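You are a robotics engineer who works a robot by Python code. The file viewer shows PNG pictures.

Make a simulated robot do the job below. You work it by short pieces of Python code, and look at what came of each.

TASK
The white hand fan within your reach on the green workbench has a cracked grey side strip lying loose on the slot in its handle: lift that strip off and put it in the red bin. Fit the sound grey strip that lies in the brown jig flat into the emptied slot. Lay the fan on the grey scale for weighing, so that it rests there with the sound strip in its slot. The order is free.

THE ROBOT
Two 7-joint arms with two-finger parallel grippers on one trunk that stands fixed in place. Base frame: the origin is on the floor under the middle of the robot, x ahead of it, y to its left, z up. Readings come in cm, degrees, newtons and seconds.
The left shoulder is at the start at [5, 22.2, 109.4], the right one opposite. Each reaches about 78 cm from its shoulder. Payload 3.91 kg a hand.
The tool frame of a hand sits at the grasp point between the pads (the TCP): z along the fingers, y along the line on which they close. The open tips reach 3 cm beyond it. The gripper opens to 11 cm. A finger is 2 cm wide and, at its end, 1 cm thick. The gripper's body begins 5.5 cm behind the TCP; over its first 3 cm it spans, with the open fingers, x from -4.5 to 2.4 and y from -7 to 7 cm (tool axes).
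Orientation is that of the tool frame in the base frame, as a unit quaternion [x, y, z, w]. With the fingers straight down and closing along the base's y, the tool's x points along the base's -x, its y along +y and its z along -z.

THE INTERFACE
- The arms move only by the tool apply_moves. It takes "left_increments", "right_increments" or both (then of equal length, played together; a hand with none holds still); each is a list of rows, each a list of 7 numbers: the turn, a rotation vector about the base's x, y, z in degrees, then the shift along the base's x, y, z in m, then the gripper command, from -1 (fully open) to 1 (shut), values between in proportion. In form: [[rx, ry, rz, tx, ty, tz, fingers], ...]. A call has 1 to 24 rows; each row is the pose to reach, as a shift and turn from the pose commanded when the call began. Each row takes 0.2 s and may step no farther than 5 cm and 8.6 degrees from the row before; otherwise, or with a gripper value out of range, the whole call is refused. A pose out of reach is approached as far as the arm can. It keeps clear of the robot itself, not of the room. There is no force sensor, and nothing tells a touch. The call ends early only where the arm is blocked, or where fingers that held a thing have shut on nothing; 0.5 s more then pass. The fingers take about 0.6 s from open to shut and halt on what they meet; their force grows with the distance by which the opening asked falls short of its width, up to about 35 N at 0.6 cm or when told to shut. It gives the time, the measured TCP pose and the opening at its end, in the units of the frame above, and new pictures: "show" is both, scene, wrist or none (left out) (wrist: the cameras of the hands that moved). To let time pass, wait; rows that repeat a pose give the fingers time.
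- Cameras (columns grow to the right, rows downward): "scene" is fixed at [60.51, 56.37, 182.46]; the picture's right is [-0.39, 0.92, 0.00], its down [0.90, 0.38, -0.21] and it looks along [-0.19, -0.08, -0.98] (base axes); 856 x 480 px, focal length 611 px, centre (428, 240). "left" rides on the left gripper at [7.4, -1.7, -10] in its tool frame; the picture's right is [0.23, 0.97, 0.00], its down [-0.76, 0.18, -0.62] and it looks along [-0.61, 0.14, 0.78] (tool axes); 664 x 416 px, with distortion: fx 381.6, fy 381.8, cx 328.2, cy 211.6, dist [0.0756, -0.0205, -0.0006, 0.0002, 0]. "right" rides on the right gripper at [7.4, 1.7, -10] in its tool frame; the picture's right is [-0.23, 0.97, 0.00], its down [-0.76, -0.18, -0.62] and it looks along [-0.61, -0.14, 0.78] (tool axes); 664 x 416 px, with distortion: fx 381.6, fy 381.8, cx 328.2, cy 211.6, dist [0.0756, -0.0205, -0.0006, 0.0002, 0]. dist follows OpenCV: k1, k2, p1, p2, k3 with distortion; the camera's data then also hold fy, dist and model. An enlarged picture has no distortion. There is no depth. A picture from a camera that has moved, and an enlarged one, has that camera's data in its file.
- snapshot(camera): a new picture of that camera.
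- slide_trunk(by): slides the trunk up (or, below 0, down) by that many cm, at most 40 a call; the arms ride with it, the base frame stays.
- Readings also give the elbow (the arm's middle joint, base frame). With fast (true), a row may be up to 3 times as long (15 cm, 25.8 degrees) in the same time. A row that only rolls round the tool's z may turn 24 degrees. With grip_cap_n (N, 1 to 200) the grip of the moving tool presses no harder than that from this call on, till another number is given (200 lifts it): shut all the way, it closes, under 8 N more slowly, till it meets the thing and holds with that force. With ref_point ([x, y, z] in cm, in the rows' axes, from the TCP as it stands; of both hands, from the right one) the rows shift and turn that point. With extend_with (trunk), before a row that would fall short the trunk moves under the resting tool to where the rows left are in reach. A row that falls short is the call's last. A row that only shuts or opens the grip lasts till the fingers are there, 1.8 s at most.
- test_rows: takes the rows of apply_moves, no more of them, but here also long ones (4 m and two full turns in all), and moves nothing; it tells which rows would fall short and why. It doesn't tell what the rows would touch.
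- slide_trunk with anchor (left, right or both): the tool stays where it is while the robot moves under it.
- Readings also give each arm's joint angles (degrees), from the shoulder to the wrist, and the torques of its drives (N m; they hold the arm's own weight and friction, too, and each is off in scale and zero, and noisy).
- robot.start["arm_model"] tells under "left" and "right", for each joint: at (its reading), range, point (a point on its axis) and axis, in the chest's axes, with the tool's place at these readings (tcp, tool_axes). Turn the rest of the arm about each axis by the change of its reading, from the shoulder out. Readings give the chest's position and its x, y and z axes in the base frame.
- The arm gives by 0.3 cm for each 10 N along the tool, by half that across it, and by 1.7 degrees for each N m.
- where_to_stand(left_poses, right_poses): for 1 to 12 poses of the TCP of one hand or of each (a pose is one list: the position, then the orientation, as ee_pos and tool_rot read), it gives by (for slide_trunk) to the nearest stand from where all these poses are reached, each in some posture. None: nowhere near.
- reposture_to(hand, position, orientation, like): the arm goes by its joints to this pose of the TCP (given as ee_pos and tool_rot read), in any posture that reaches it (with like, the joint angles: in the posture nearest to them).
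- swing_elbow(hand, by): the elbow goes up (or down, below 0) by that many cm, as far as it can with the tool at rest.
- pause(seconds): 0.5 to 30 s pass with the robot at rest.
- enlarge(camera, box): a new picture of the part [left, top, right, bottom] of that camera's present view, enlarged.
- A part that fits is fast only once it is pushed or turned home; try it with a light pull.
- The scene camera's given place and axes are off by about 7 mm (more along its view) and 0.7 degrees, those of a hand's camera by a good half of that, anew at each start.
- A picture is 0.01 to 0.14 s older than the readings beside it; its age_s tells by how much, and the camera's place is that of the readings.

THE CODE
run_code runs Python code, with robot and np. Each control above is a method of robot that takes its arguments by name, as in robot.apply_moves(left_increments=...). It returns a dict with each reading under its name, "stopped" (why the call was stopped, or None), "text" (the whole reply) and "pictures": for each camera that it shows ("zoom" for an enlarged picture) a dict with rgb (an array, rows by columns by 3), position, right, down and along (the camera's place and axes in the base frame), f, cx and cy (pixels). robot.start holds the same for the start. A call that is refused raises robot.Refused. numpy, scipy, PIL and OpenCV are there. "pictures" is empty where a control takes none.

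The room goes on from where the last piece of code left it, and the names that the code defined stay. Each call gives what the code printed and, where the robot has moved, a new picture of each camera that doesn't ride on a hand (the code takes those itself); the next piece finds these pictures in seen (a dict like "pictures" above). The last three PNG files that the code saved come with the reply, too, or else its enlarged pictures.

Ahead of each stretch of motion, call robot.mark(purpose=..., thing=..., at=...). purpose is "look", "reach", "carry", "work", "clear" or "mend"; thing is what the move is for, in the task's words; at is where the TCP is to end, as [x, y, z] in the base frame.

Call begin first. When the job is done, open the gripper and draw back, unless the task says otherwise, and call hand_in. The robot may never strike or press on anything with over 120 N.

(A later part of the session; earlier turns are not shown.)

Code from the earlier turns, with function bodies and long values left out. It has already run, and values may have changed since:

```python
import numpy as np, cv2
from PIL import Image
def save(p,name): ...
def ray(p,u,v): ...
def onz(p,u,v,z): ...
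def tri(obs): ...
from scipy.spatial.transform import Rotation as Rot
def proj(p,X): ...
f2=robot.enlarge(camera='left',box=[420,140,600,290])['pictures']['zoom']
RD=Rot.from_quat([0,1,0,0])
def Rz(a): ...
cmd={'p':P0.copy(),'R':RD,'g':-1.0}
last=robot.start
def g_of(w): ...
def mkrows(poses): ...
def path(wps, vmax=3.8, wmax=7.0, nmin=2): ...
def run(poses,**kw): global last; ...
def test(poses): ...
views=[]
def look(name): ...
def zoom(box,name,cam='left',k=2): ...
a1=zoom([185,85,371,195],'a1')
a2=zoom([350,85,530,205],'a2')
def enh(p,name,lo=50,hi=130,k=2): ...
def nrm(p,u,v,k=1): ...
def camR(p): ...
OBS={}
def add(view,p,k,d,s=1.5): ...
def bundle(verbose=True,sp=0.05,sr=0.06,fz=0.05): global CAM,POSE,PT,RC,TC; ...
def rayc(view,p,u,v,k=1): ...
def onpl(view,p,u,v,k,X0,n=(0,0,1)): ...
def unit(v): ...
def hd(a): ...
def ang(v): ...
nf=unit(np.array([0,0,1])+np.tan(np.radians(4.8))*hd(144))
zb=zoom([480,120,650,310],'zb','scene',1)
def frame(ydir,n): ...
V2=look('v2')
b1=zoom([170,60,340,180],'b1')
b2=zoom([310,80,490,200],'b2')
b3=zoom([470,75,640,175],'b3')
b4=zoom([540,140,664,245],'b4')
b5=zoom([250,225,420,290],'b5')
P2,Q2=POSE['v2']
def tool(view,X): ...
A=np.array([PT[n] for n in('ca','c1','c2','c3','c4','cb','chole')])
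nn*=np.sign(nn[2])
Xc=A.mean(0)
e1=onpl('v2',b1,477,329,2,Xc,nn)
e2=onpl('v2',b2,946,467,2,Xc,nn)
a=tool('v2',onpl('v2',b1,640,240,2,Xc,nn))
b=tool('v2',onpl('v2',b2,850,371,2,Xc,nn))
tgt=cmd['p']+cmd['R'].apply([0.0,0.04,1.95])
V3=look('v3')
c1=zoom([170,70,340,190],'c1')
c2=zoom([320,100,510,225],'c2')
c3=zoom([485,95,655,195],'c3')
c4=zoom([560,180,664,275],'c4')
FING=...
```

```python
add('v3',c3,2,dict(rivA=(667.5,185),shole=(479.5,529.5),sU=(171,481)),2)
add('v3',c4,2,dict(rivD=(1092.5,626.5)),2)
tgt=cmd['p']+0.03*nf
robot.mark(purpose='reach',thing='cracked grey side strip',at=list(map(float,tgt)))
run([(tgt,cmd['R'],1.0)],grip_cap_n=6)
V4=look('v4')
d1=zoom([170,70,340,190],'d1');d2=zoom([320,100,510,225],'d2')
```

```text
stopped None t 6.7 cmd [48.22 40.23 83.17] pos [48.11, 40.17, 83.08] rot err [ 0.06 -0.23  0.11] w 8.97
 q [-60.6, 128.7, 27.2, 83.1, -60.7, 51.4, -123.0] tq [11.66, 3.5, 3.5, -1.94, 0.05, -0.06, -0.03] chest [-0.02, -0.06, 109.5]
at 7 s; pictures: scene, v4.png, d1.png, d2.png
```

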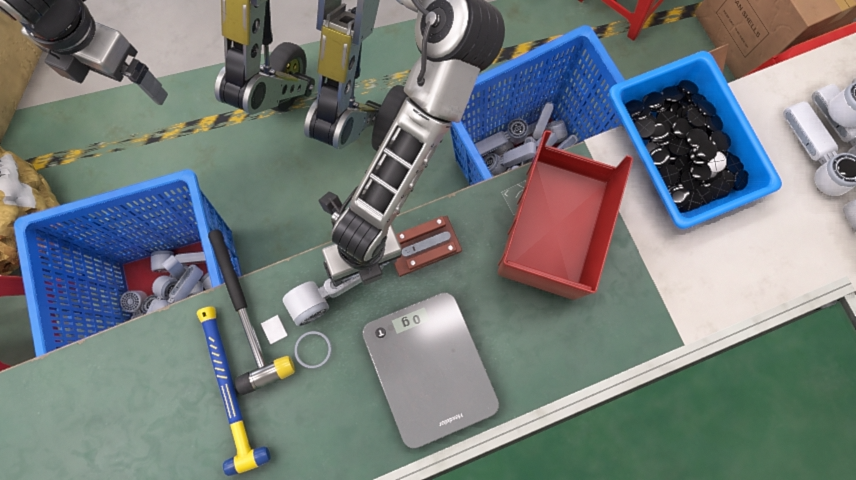

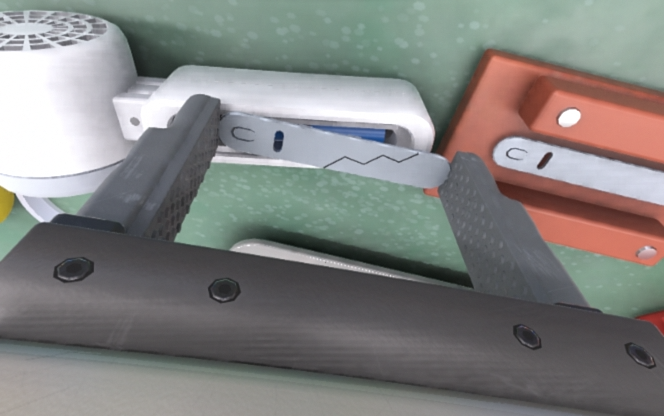

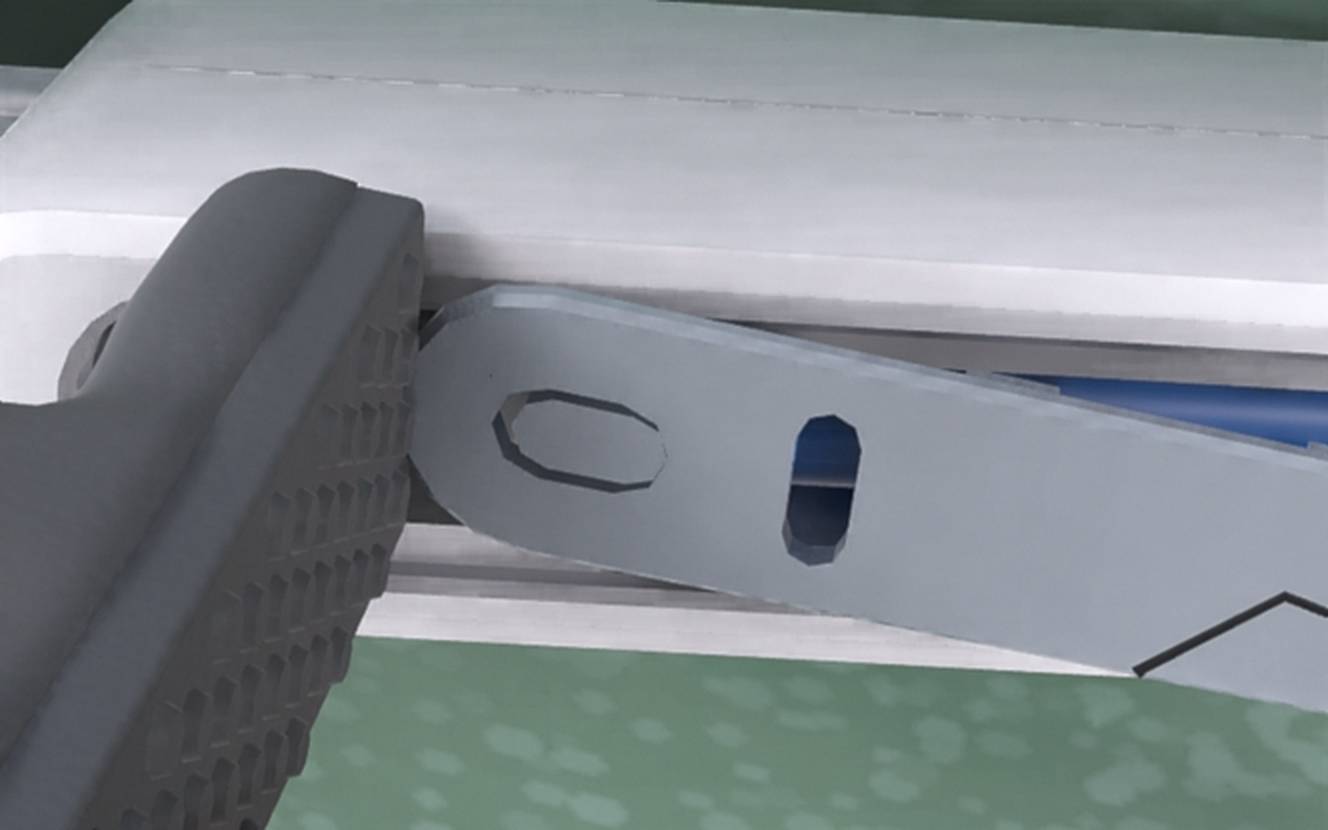

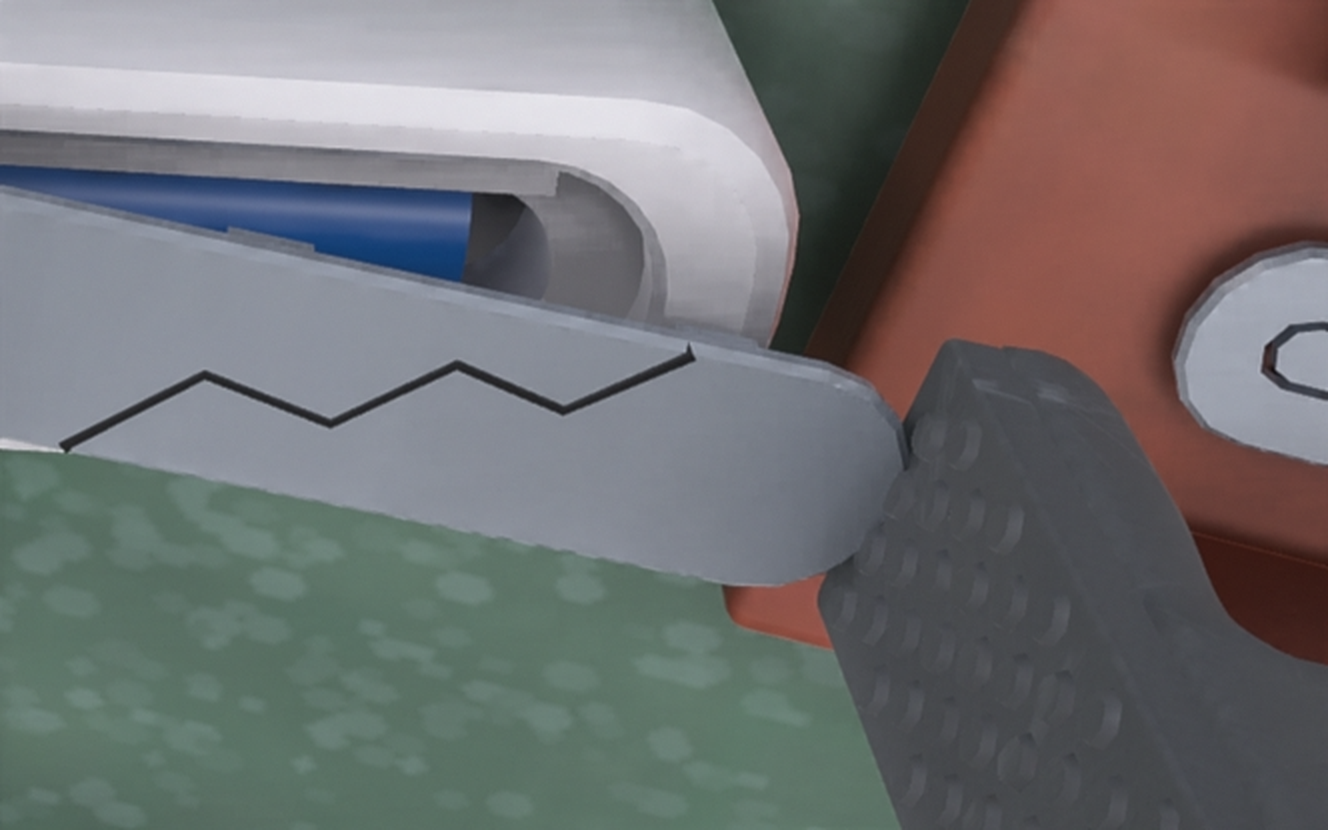

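```python
def tric(obs):
    A=np.zeros((3,3));b=np.zeros(3);rs=[]
    for a in obs:
        o,d=rayc(*a);M=np.eye(3)-np.outer(d,d);A+=M;b+=M@o;rs.append((o,M))
    X=np.linalg.solve(A,b);return X.round(2),np.round([np.linalg.norm(M@(X-o)) for o,M in rs],2)
rim,e=tric([('S',zb,274,361,1),('v0',f2,1088,460,2)]);print(rim,e)
print('rim',[onpl('S',zb,u,v,1,rim[2]).round(1) for u,v in[(277,360),(505,434),(572,205),(345,135)]])
print('floor',[onpl('S',zb,u,v,1,76.2).round(1) for u,v in[(358,104),(535,157),(464,408),(399,264)]])
robot.mark(purpose='carry',thing='cracked grey side strip',at=[29,67.5,81.5])
run(path([(cmd['p']+2*nf,cmd['R'],1),(cmd['p']+np.array([-1.2,0.2,7.5]),Rz(48)*RD,1)],vmax=2.8))
V5=look('v5')
```

```text
[40.26 61.17 88.4 ] [0.02 0.02]
rim [array([40.1, 61.3, 88.4]), array([39.1, 75.9, 88.4]), array([23.7, 75. , 88.4]), array([24.9, 60.1, 88.4])]
floor [array([17.7, 60.6, 76.2]), array([16.5, 73.8, 76.2]), array([35.7, 75.2, 76.2]), array([27.7, 67.5, 76.2])]
stopped None t 8.1 cmd [47.02 40.43 90.67] pos [46.97, 40.32, 90.49] rot err [ 0.09 -0.21 -0.35] w 8.97
 q [-48.3, 129.4, 24.7, 85.6, -59.6, 64.4, -119.1] tq [11.57, 5.03, 4.12, -2.66, 0.09, 0.09, -0.02] chest [0.0, -0.05, 109.5]
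at 8 s; pictures: scene, v5.png
```

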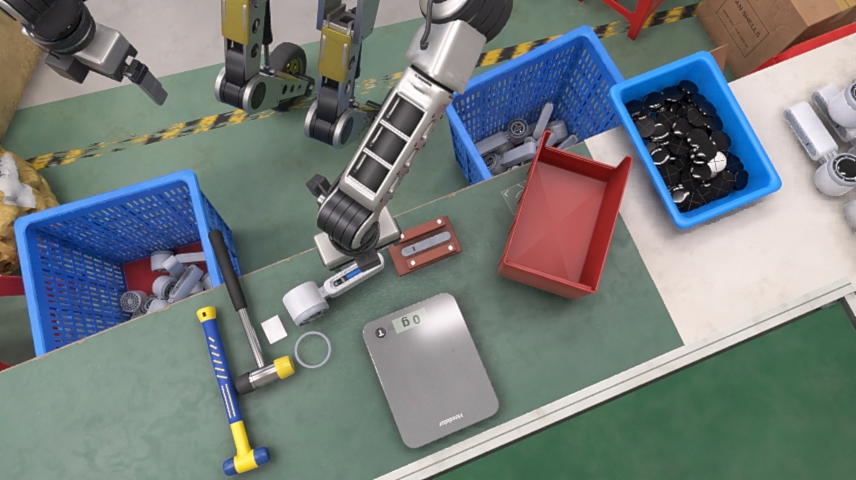

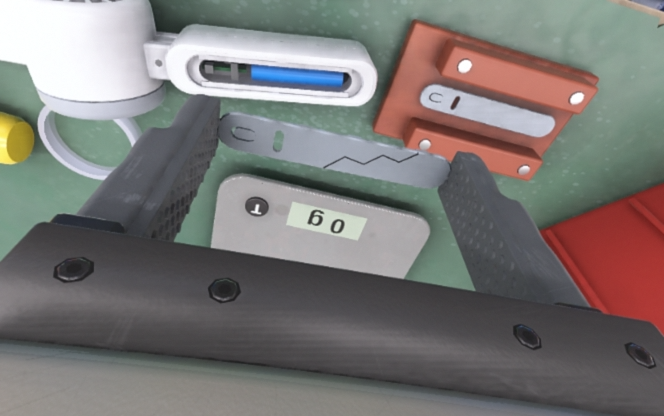

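```python
e1=zoom([150,20,385,115],'e1');e2=zoom([405,50,600,185],'e2');e3=zoom([225,180,385,255],'e3')
```

```text
at 8 s; pictures: e1.png, e2.png, e3.png
```

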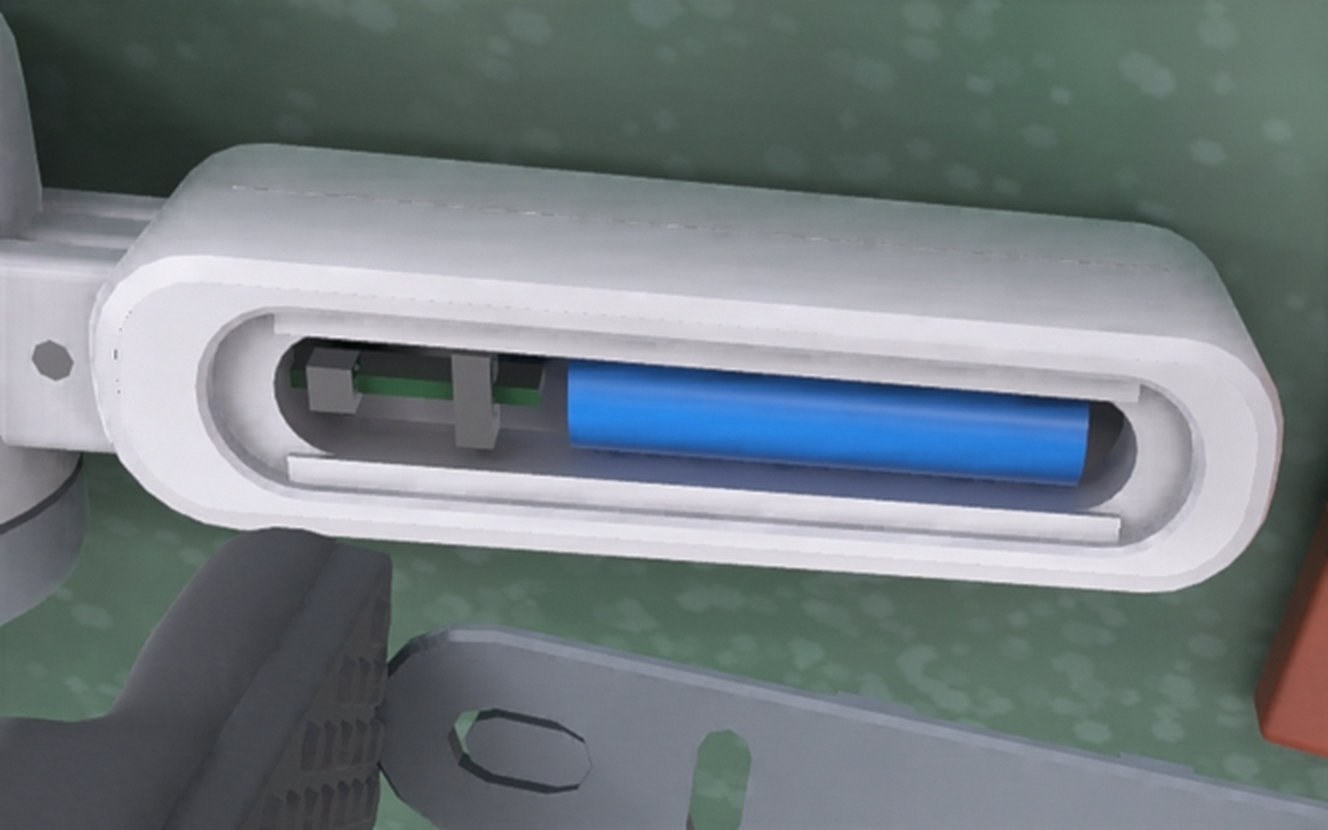

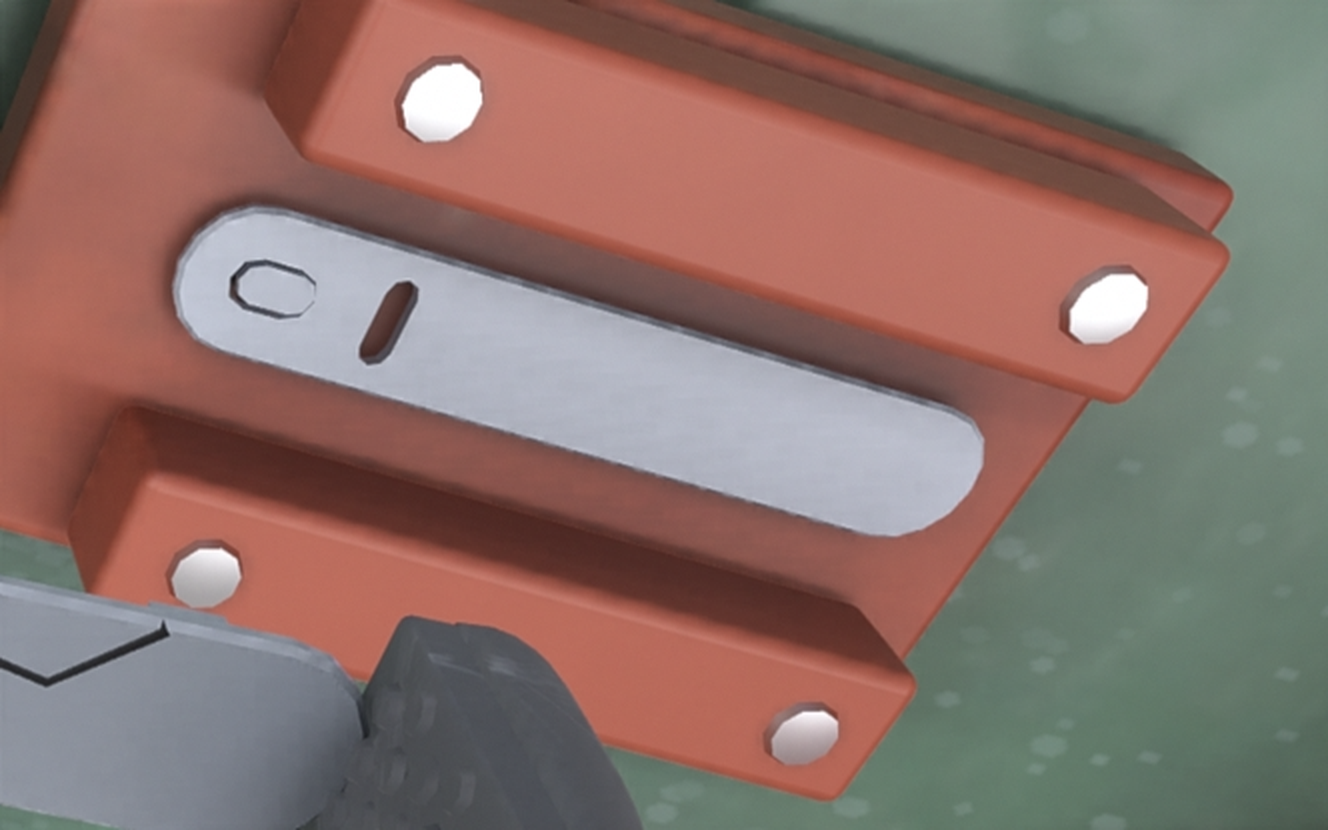

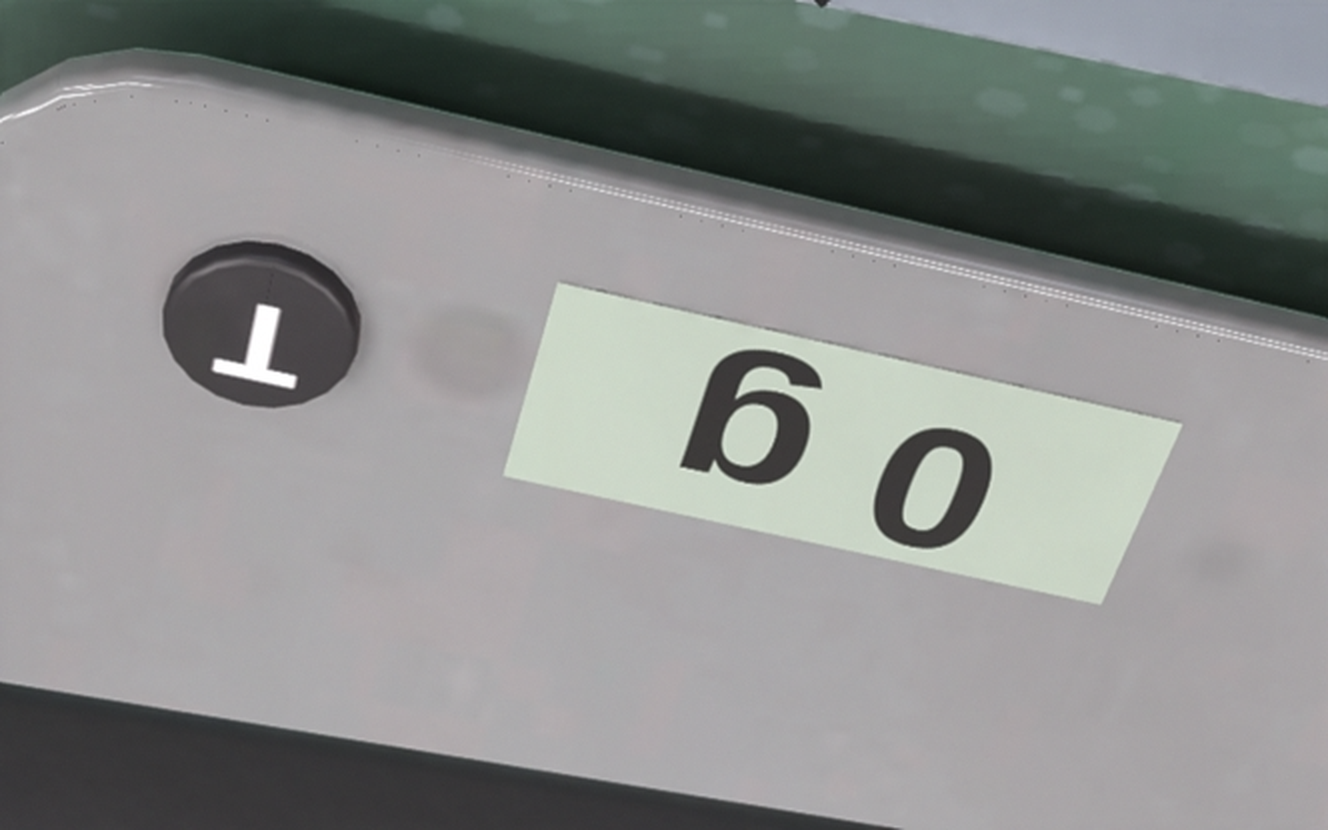

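```python
add('v5',e2,2,dict(rivA=(442.5,102),rivB=(1108,307.5),rivC=(205.5,577),rivD=(804.5,737),shole=(389,323),sU=(230,287)),2)
add('v5',e3,2,dict(d1=(558,283),d2=(1182,424),d3=(503,476)),2)
bundle()
g1=zoom([290,150,420,290],None,'scene',1);g2=zoom([0,0,180,120],None,'scene',1)
def projc(view,p,X):
    o,R=CAM[view];c=(np.array(X)-o)@R;return np.array([p['cx']+p['f']*c[0]/c[2]-.5,p['cy']+p['f']*c[1]/c[2]-.5])
for p,n,P,Q,sy in((g1,'g1',POSE['v5'][0],POSE['v5'][1],-1),(g2,'g2',np.array(last['right_ee_pos']),Rot.from_quat(last['right_tool_rot']),1)):
    im=np.array(p['rgb']).astype(np.uint8).copy()
    for X in([7.4,sy*1.7,-10],[7.4,sy*1.7,-8],[9.4,sy*1.7,-8],[2.4,7,-5.5],[2.4,-7,-5.5],[-4.5,7,-5.5],[-4.5,-7,-5.5]):
        cv2.circle(im,tuple(np.round(projc('S',p,P+Q.apply(X))).astype(int)),3,(255,0,0),-1)
    Image.fromarray(im).save(n+'.png')
R94=Rz(94)*RD
ps=path([((41,52,94.5),Rz(68)*RD,1),((30,66.5,94.5),Rz(92)*RD,1),((28.3,68.4,90),R94,1),((28.3,68.4,81.6),R94,1)])
print(len(ps));test(ps)
for p,R,g in ps:print(p.round(1),(R*RD.inv()).as_rotvec(degrees=True).round(0))
```

```text
rms 0.49 max 3.7
handeye [-0.358 -0.251 -0.157  0.145  0.087  0.107] [0.059 0.033 0.097 0.106 0.119 0.079]
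scene [-0.03  0.02 -0.15  0.03  0.32 -0.21] finger [-0.035  0.002  0.005]
v0 [-0.019  0.003 -0.025 -0.023  0.031  0.001] P-cmd [-0.013 -0.048 -0.022] [-0.03  0.05  0.03]
v1 [-0.023 -0.03  -0.006  0.03   0.002 -0.045] P-cmd [ 0.013 -0.125 -0.08 ] [ 0.14  0.04 -0.02]
v2 [0.024 0.003 0.066 0.011 0.011 0.011] P-cmd [-0.045 -0.109 -0.162] [0.14 0.   0.07]
v3 [-0.004 -0.018 -0.033 -0.04  -0.026  0.041] P-cmd [-0.002 -0.057 -0.075] [ 0.05 -0.04  0.12]
v5 [ 0.023  0.044  0.007  0.015  0.007 -0.001] P-cmd [-0.021 -0.097 -0.106] [ 0.   -0.18 -0.28]
rivA [40.69 43.56 78.96] [0.04 0.06 0.12]
rivB [35.74 48.54 78.91] [0.04 0.06 0.12]
rivC [44.24 47.11 78.88] [0.04 0.06 0.12]
rivD [39.28 52.07 78.92] [0.04 0.08 0.12]
shole [41.61 46.19 77.35] [0.04 0.06 0.12]
chole [50.04 38.45 80.45] [0.05 0.05 0.13]
ca [49.22 40.31 80.3 ] [0.05 0.06 0.13]
cb [45.82 41.69 79.99] [0.04 0.06 0.12]
c1 [48.25 40.33 80.24] [0.05 0.06 0.13]
c2 [47.8  41.   80.17] [0.04 0.06 0.13]
c3 [46.99 41.04 80.11] [0.04 0.06 0.13]
c4 [46.6  41.65 80.03] [0.04 0.06 0.13]
pin [54.9  35.1  79.89] [0.07 0.06 0.15]
sq [52.81 36.57 79.87] [0.06 0.05 0.14]
paper2 [63.76 26.83 76.  ] [0.1  0.08 0.19]
d1 [54.63 47.58 77.65] [0.06 0.07 0.14]
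d2 [50.43 51.89 77.56] [0.05 0.08 0.13]
d3 [56.34 49.29 77.63] [0.06 0.08 0.14]
rail1 [53.47 36.84 80.13] [0.15 0.07 0.25]
rail2 [46.25 40.47 79.51] [0.06 0.12 0.27]
cend2 [45.04 42.95 80.14] [0.05 0.15 0.28]
sU [42.93 44.99 77.51] [0.04 0.09 0.16]
14
every row is in reach
[46.6 41.4 91.1] [ 0. -0. 50.]
[45.5 43.7 92.2] [ 0. -0. 54.]
[43.9 47.  93.5] [ 0. -0. 59.]
[42.1 50.1 94.3] [ 0. -0. 65.]
[40.2 53.3 94.5] [ 0.  0. 70.]
[37.8 56.7 94.5] [ 0.  0. 75.]
[35.3 60.  94.5] [ 0.  0. 80.]
[32.8 63.2 94.5] [ 0.  0. 85.]
[30.7 65.7 94.5] [ 0.  0. 90.]
[29.  67.6 93.2] [ 0.  0. 93.]
[28.3 68.4 89.2] [ 0.  0. 94.]
[28.3 68.4 85.5] [ 0.  0. 94.]
[28.3 68.4 82.8] [ 0.  0. 94.]
[28.3 68.4 81.6] [ 0.  0. 94.]
at 8 s; pictures: scene, g1.png, g2.png
```

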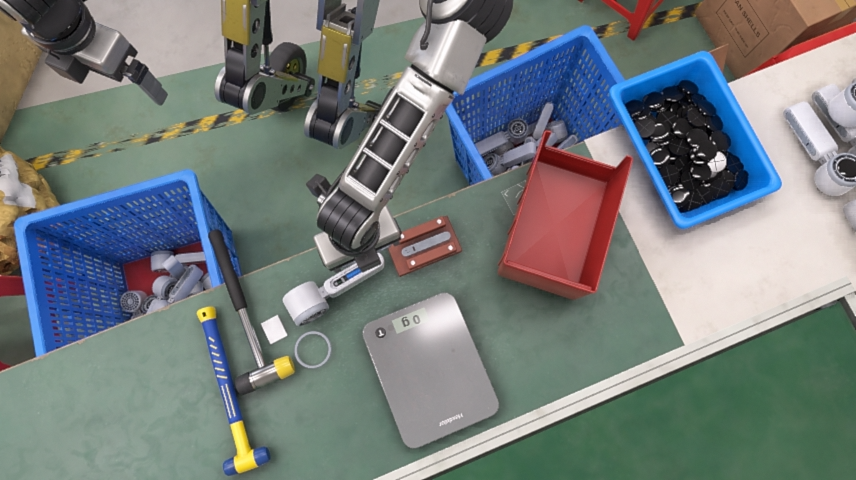

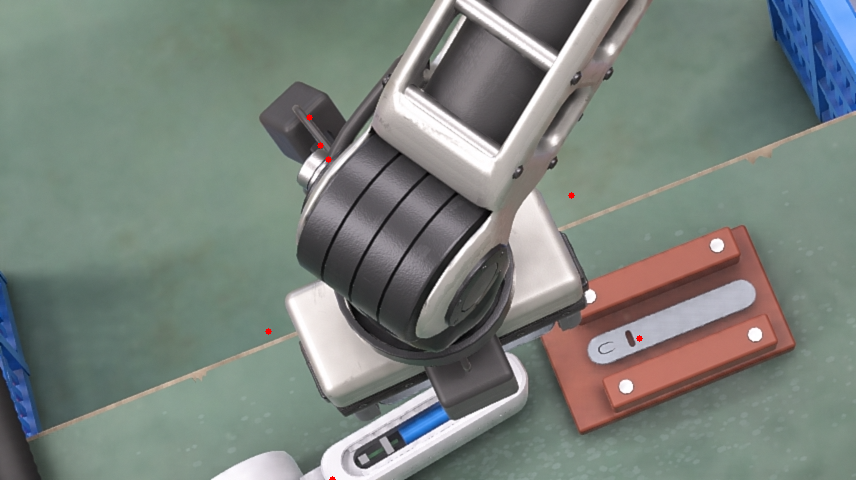

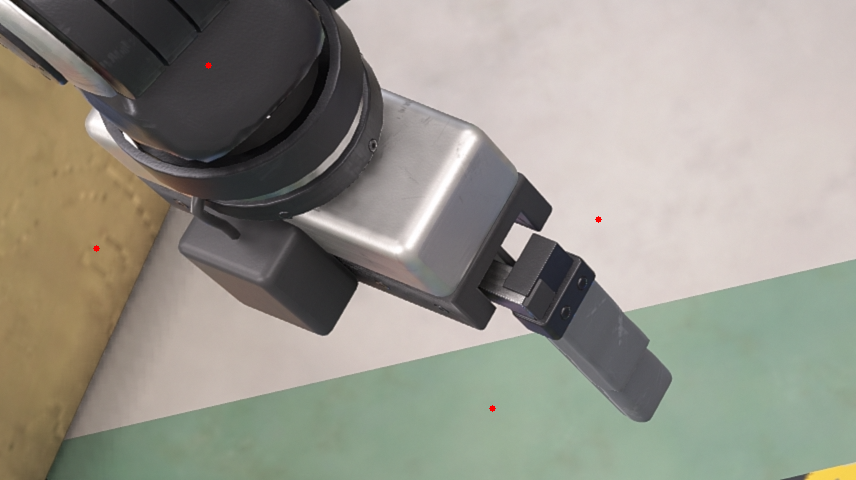

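```python
robot.mark(purpose='carry',thing='cracked grey side strip',at=[28.3,68.4,80.8])
ps=path([((41,52,94.5),Rz(68)*RD,1),((30,66.5,94.5),Rz(92)*RD,1),((28.3,68.4,90),R94,1),((28.3,68.4,80.8),R94,1)])
run(ps)
V6=look('v6')
h1=zoom([315,245,395,305],'h1','scene',1)
```

```text
stopped None t 11.6 cmd [28.3 68.4 80.8] pos [28.35, 68.09, 80.57] rot err [0.08 0.08 0.13] w 8.97
 q [12.0, 92.5, -38.3, 61.6, -74.7, 68.3, -118.3] tq [4.66, 14.56, 3.87, -1.22, 0.07, -0.09, 0.01] chest [0.01, -0.05, 109.46]
at 12 s; pictures: scene, v6.png, h1.png
```

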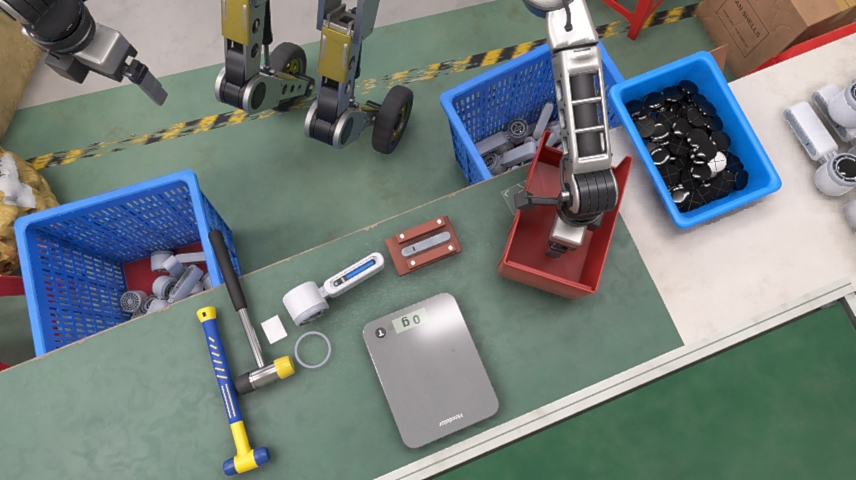

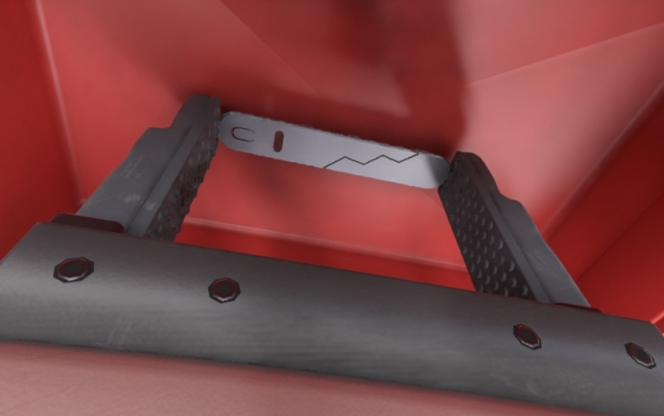

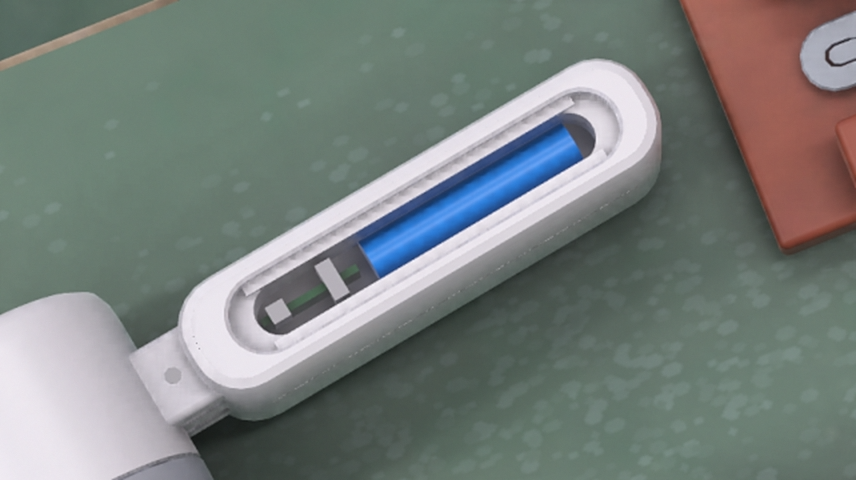

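```python
add('S',h1,1,dict(pinB=(172.5,375),sqB=(277.5,311),usbB=(332,279),rA1=(248,296),rA2=(573,104),rB1=(274,339),rB2=(601,148)),1.5)
add('v5',e1,2,dict(pinB=(53,359.5),sqB=(331,389.5),usbB=(472,401.5),rA1=(274,334),rA2=(1138,403),rB1=(288,456),rB2=(1120,518)),2)
for w in('v1','v2','v3','v5'):OBS['sU'][w]=(OBS['sU'][w][0],OBS['sU'][w][1]*3)
OBS.pop('cend2',None)
bundle(False)
for n in('pinB','sqB','usbB','rA1','rA2','rB1','rB2','shole','rivA'):print(n,PT[n].round(2))
zs=PT['shole'][2]
sa=onpl('v5',e2,177,281,2,zs);sb=onpl('v5',e2,975,486,2,zs);print(sa,sb,(sa+sb)/2,np.linalg.norm(sb-sa),ang(sb-sa))
ea=[onpl('v5',e2,u,v,2,zs) for u,v in[(230,353),(860,531),(290,216),(930,402)]]
print(ang(ea[1]-ea[0]),ang(ea[3]-ea[2]))
ds=hd((ang(ea[1]-ea[0])+ang(ea[3]-ea[2]))/2);ls=np.cross([0,0,1],ds)
print([round(x@ls,3) for x in ea+[sa,sb,PT['shole']]],[round(x@ds,3) for x in[sa,sb,PT['shole']]])
print([round(PT[n]@ls,2) for n in('rivA','rivB','rivC','rivD')])
Cs=ds*((sa+sb)/2@ds)+ls*np.mean([x@ls for x in ea])+np.array([0,0,zs]);print(Cs)
print(tool('v3',PT['chole']))
```

```text
pinB [54.77 35.19 79.88]
sqB [52.68 36.67 79.89]
usbB [51.62 37.43 79.8 ]
rA1 [52.67 36.   80.19]
rA2 [46.16 40.59 79.54]
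rB1 [53.29 36.91 80.25]
rB2 [46.82 41.52 79.54]
shole [41.61 46.19 77.35]
rivA [40.69 43.56 78.95]
[43.34278414 44.71703721 77.35107999] [36.69853633 51.01420758 77.35107999] [40.02066024 47.86562239 77.35107999] 9.154254946052625 136.53625407677725
135.01041725926544 135.18807936049075
[np.float64(-62.829), np.float64(-62.841), np.float64(-61.347), np.float64(-61.336), np.float64(-62.269), np.float64(-62.04), np.float64(-62.088)] [np.float64(0.864), np.float64(10.015), np.float64(3.136)]
[np.float64(-59.58), np.float64(-59.61), np.float64(-64.6), np.float64(-64.61)]
[39.97394854 47.81874858 77.35107999]
[-0.01962162 -2.28143611  2.80178729]
at 12 s; pictures: none, as the robot has not moved
```

```python
robot.mark(purpose='clear',thing='cracked grey side strip',at=[28.3,68.4,90])
go=g_of(10.3)
run([(cmd['p'],cmd['R'],go)])
look('v7')
Rj=Rz(45.1)*RD
robot.mark(purpose='reach',thing='sound grey strip',at=[40.0,47.85,80.2])
ps=path([((28.3,68.4,90),R94,go),((29.5,66.5,93.8),Rz(91)*RD,go),((37,53,93.2),Rz(57)*RD,go),((40,47.9,86),Rj,go),((40,47.9,82.3),Rj,go)])
for p,R,g in ps:print(p.round(1),(R*RD.inv()).as_rotvec(degrees=True).round(0))
run(ps)
V8=look('v8')
i1=zoom([170,20,340,190],'i1');i2=zoom([320,40,510,225],'i2')
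```

```text
stopped None t 12.1 cmd [28.3 68.4 80.8] pos [28.34, 68.07, 80.57] rot err [0.08 0.08 0.13] w 10.33
 q [12.0, 92.6, -38.3, 61.7, -74.6, 68.2, -118.3] tq [4.89, 14.96, 4.3, -1.51, 0.03, 0.03, -0.03] chest [0.01, -0.05, 109.46]
[28.3 68.4 82. ] [ 0.  0. 94.]
[28.3 68.4 84.8] [ 0.  0. 94.]
[28.3 68.4 88.4] [ 0.  0. 94.]
[28.7 67.8 92.3] [ 0.  0. 93.]
[30.  65.7 93.8] [ 0.  0. 88.]
[31.4 63.2 93.8] [ 0.  0. 81.]
[33.  60.2 93.7] [ 0.  0. 75.]
[34.7 57.2 93.5] [ 0.  0. 68.]
[36.2 54.3 93.3] [ 0.  0. 61.]
[37.7 51.8 92.7] [ 0.  0. 55.]
[39.2 49.2 89.7] [ 0.  0. 50.]
[40.  47.9 86.1] [ 0.  0. 45.]
[40.  47.9 83.5] [ 0.  0. 45.]
[40.  47.9 82.3] [ 0.  0. 45.]
stopped None t 15.3 cmd [40.  47.9 82.3] pos [40.02, 47.77, 82.2] rot err [ 0.21  0.09 -0.07] w 10.33
 q [-48.5, 113.2, 17.2, 90.4, -72.4, 57.6, -126.6] tq [10.0, 6.65, 4.24, -1.4, -0.05, -0.02, 0.03] chest [0.02, -0.05, 109.53]
at 15 s; pictures: scene, v8.png, i1.png, i2.png
```

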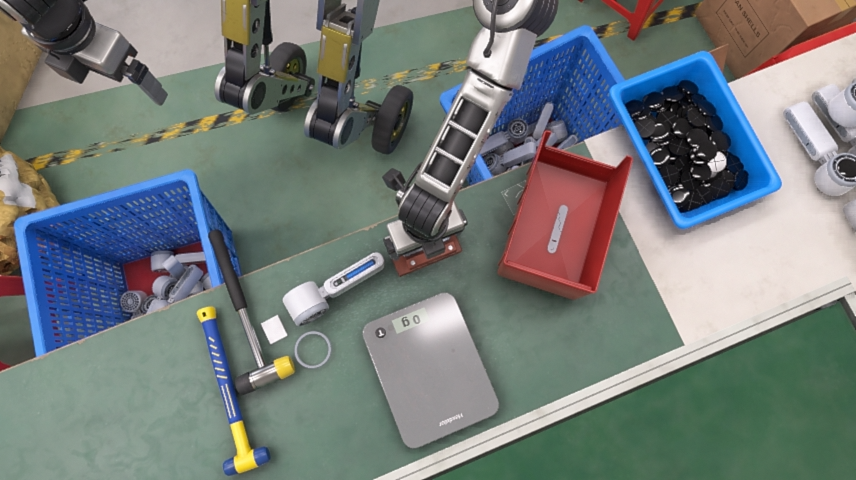

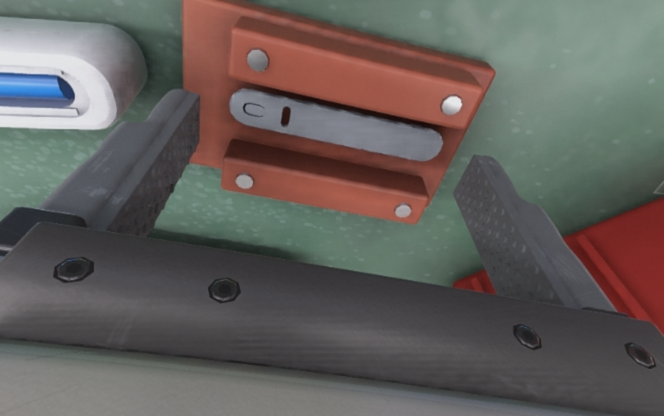

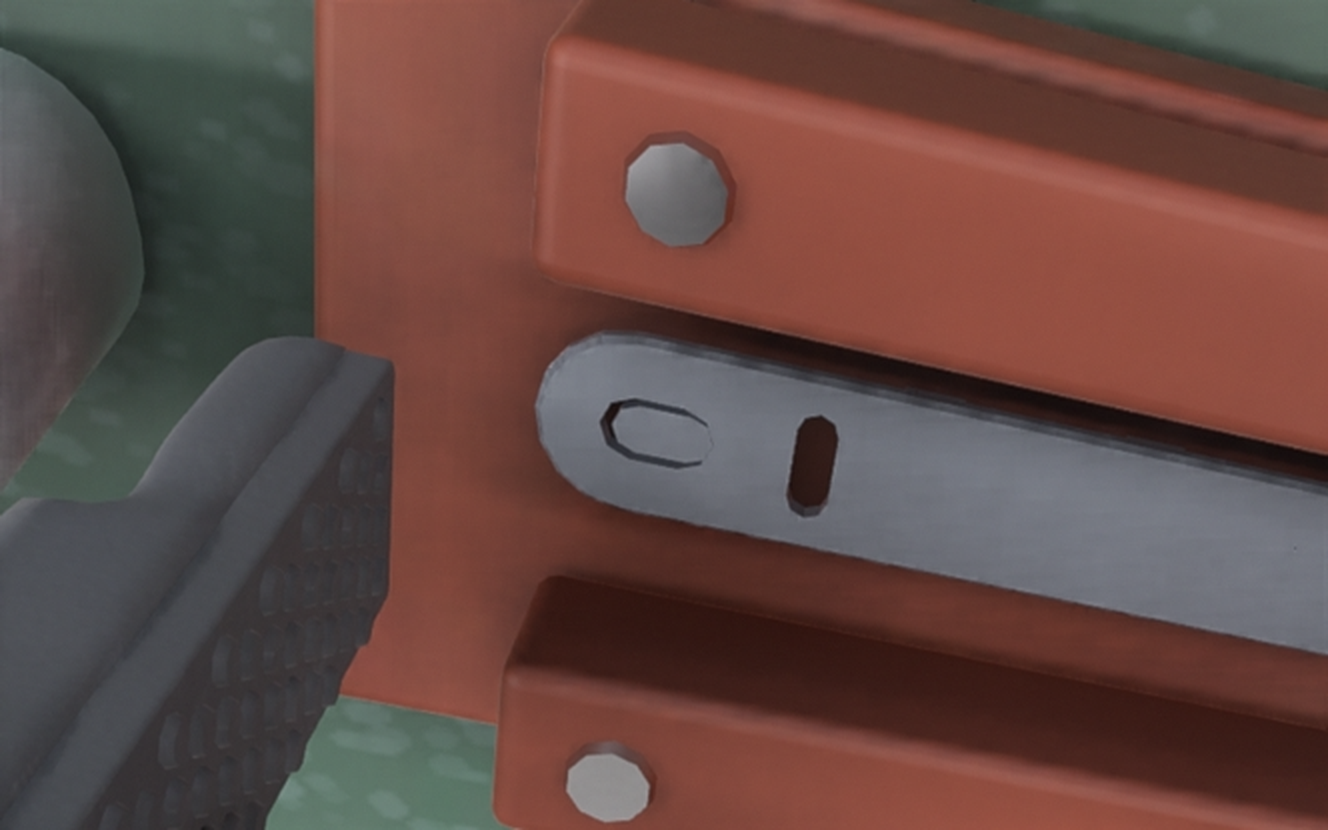

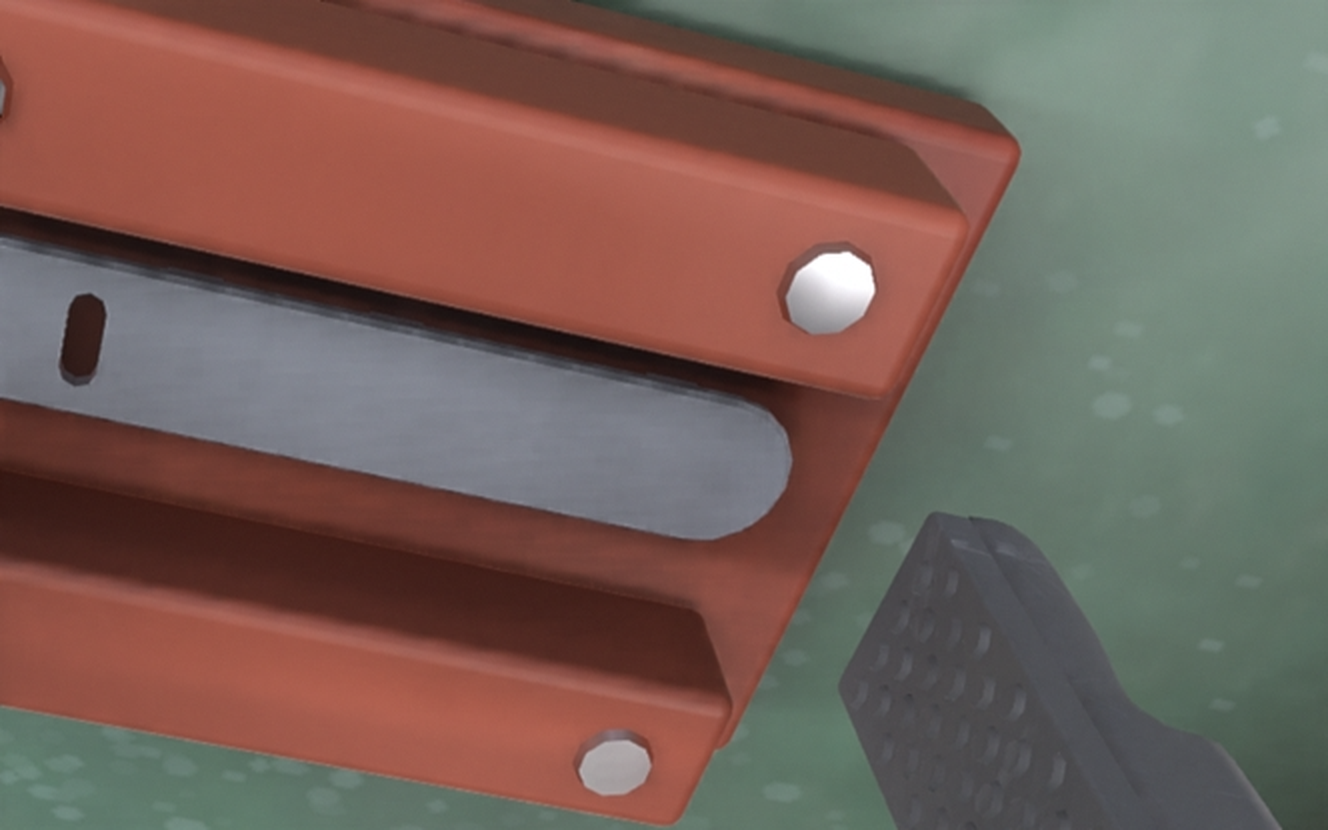

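```python
add('v8',i1,2,dict(rivA=(676.5,194.5),rivC=(608,787.5),shole=(812.5,466.5)),2)
add('v8',i2,2,dict(rivB=(830.5,292.5),rivD=(615,767.5)),2)
bundle(False)
zs=PT['shole'][2]
for n in('shole','rivA','rivB','rivC','rivD'):print(n,tool('v8',PT[n]).round(3))
print('ref',tool('v3',PT['chole']).round(3))
for p,u,v in[(i1,640,513),(i2,680,538),(i1,650,345),(i2,720,399),(i1,539,410),(i2,790,470)]:print(tool('v8',onpl('v8',p,u,v,2,zs)).round(3))
print(POSE['v8'][0]-cmd['p'],(POSE['v8'][1]*cmd['R'].inv()).as_rotvec(degrees=True))
i3=zoom([0,30,150,135],'i3')
```

```text
shole [ 0.017 -2.192  4.75 ]
rivA [ 2.518 -3.394  3.154]
rivB [2.505 3.622 3.217]
rivC [-2.497 -3.396  3.209]
rivD [-2.501  3.614  3.214]
ref [-0.019 -2.282  2.798]
[-0.73  -3.556  4.745]
[-0.73   3.902  4.776]
[ 0.755 -3.629  4.743]
[0.772 3.712 4.773]
[ 3.000e-03 -4.457e+00  4.740e+00]
[0.222 4.656 4.778]
[ 0.07118715 -0.16875275 -0.15587396] [ 0.22418722  0.11252363 -0.10047446]
at 15 s; pictures: i3.png
```

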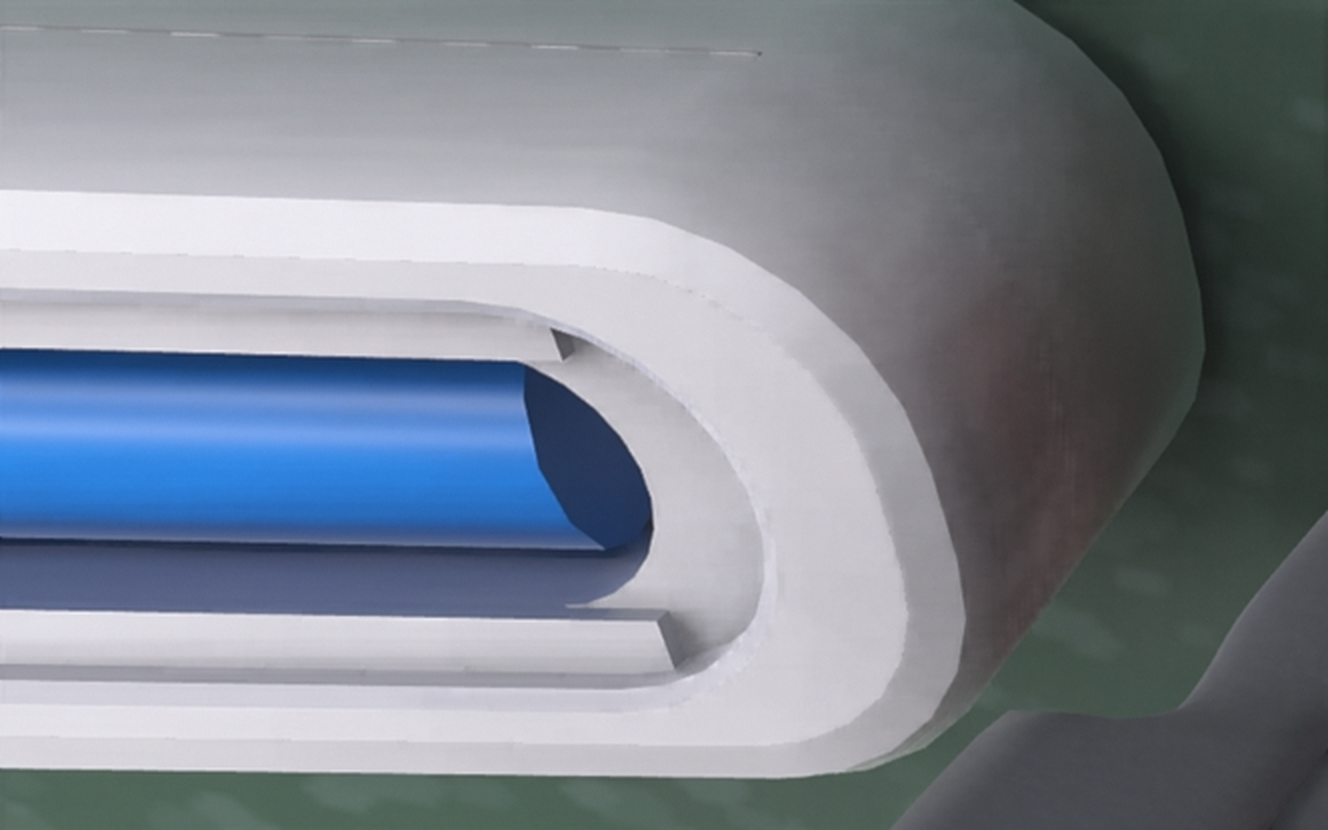

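```python
add('v8',i3,2,dict(rA2=(563,361),rB2=(657,621)),2)
tgt=cmd['p']+cmd['R'].apply([0.0,0.09,1.92])
robot.mark(purpose='reach',thing='sound grey strip',at=list(map(float,tgt)))
run(path([(tgt,cmd['R'],go)],vmax=2.0))
V9=look('v9')
j1=zoom([170,30,340,215],'j1');j2=zoom([320,70,510,245],'j2')
```

```text
stopped None t 16.3 cmd [39.94 47.96 80.38] pos [40.02, 47.96, 80.13] rot err [ 0.26 -0.02 -0.07] w 10.33
 q [-52.5, 113.9, 17.8, 89.3, -72.0, 54.4, -127.0] tq [9.6, 6.21, 3.97, -1.36, -0.04, -0.08, 0.03] chest [0.01, -0.05, 109.53]
at 16 s; pictures: scene, v9.png, j1.png, j2.png
```

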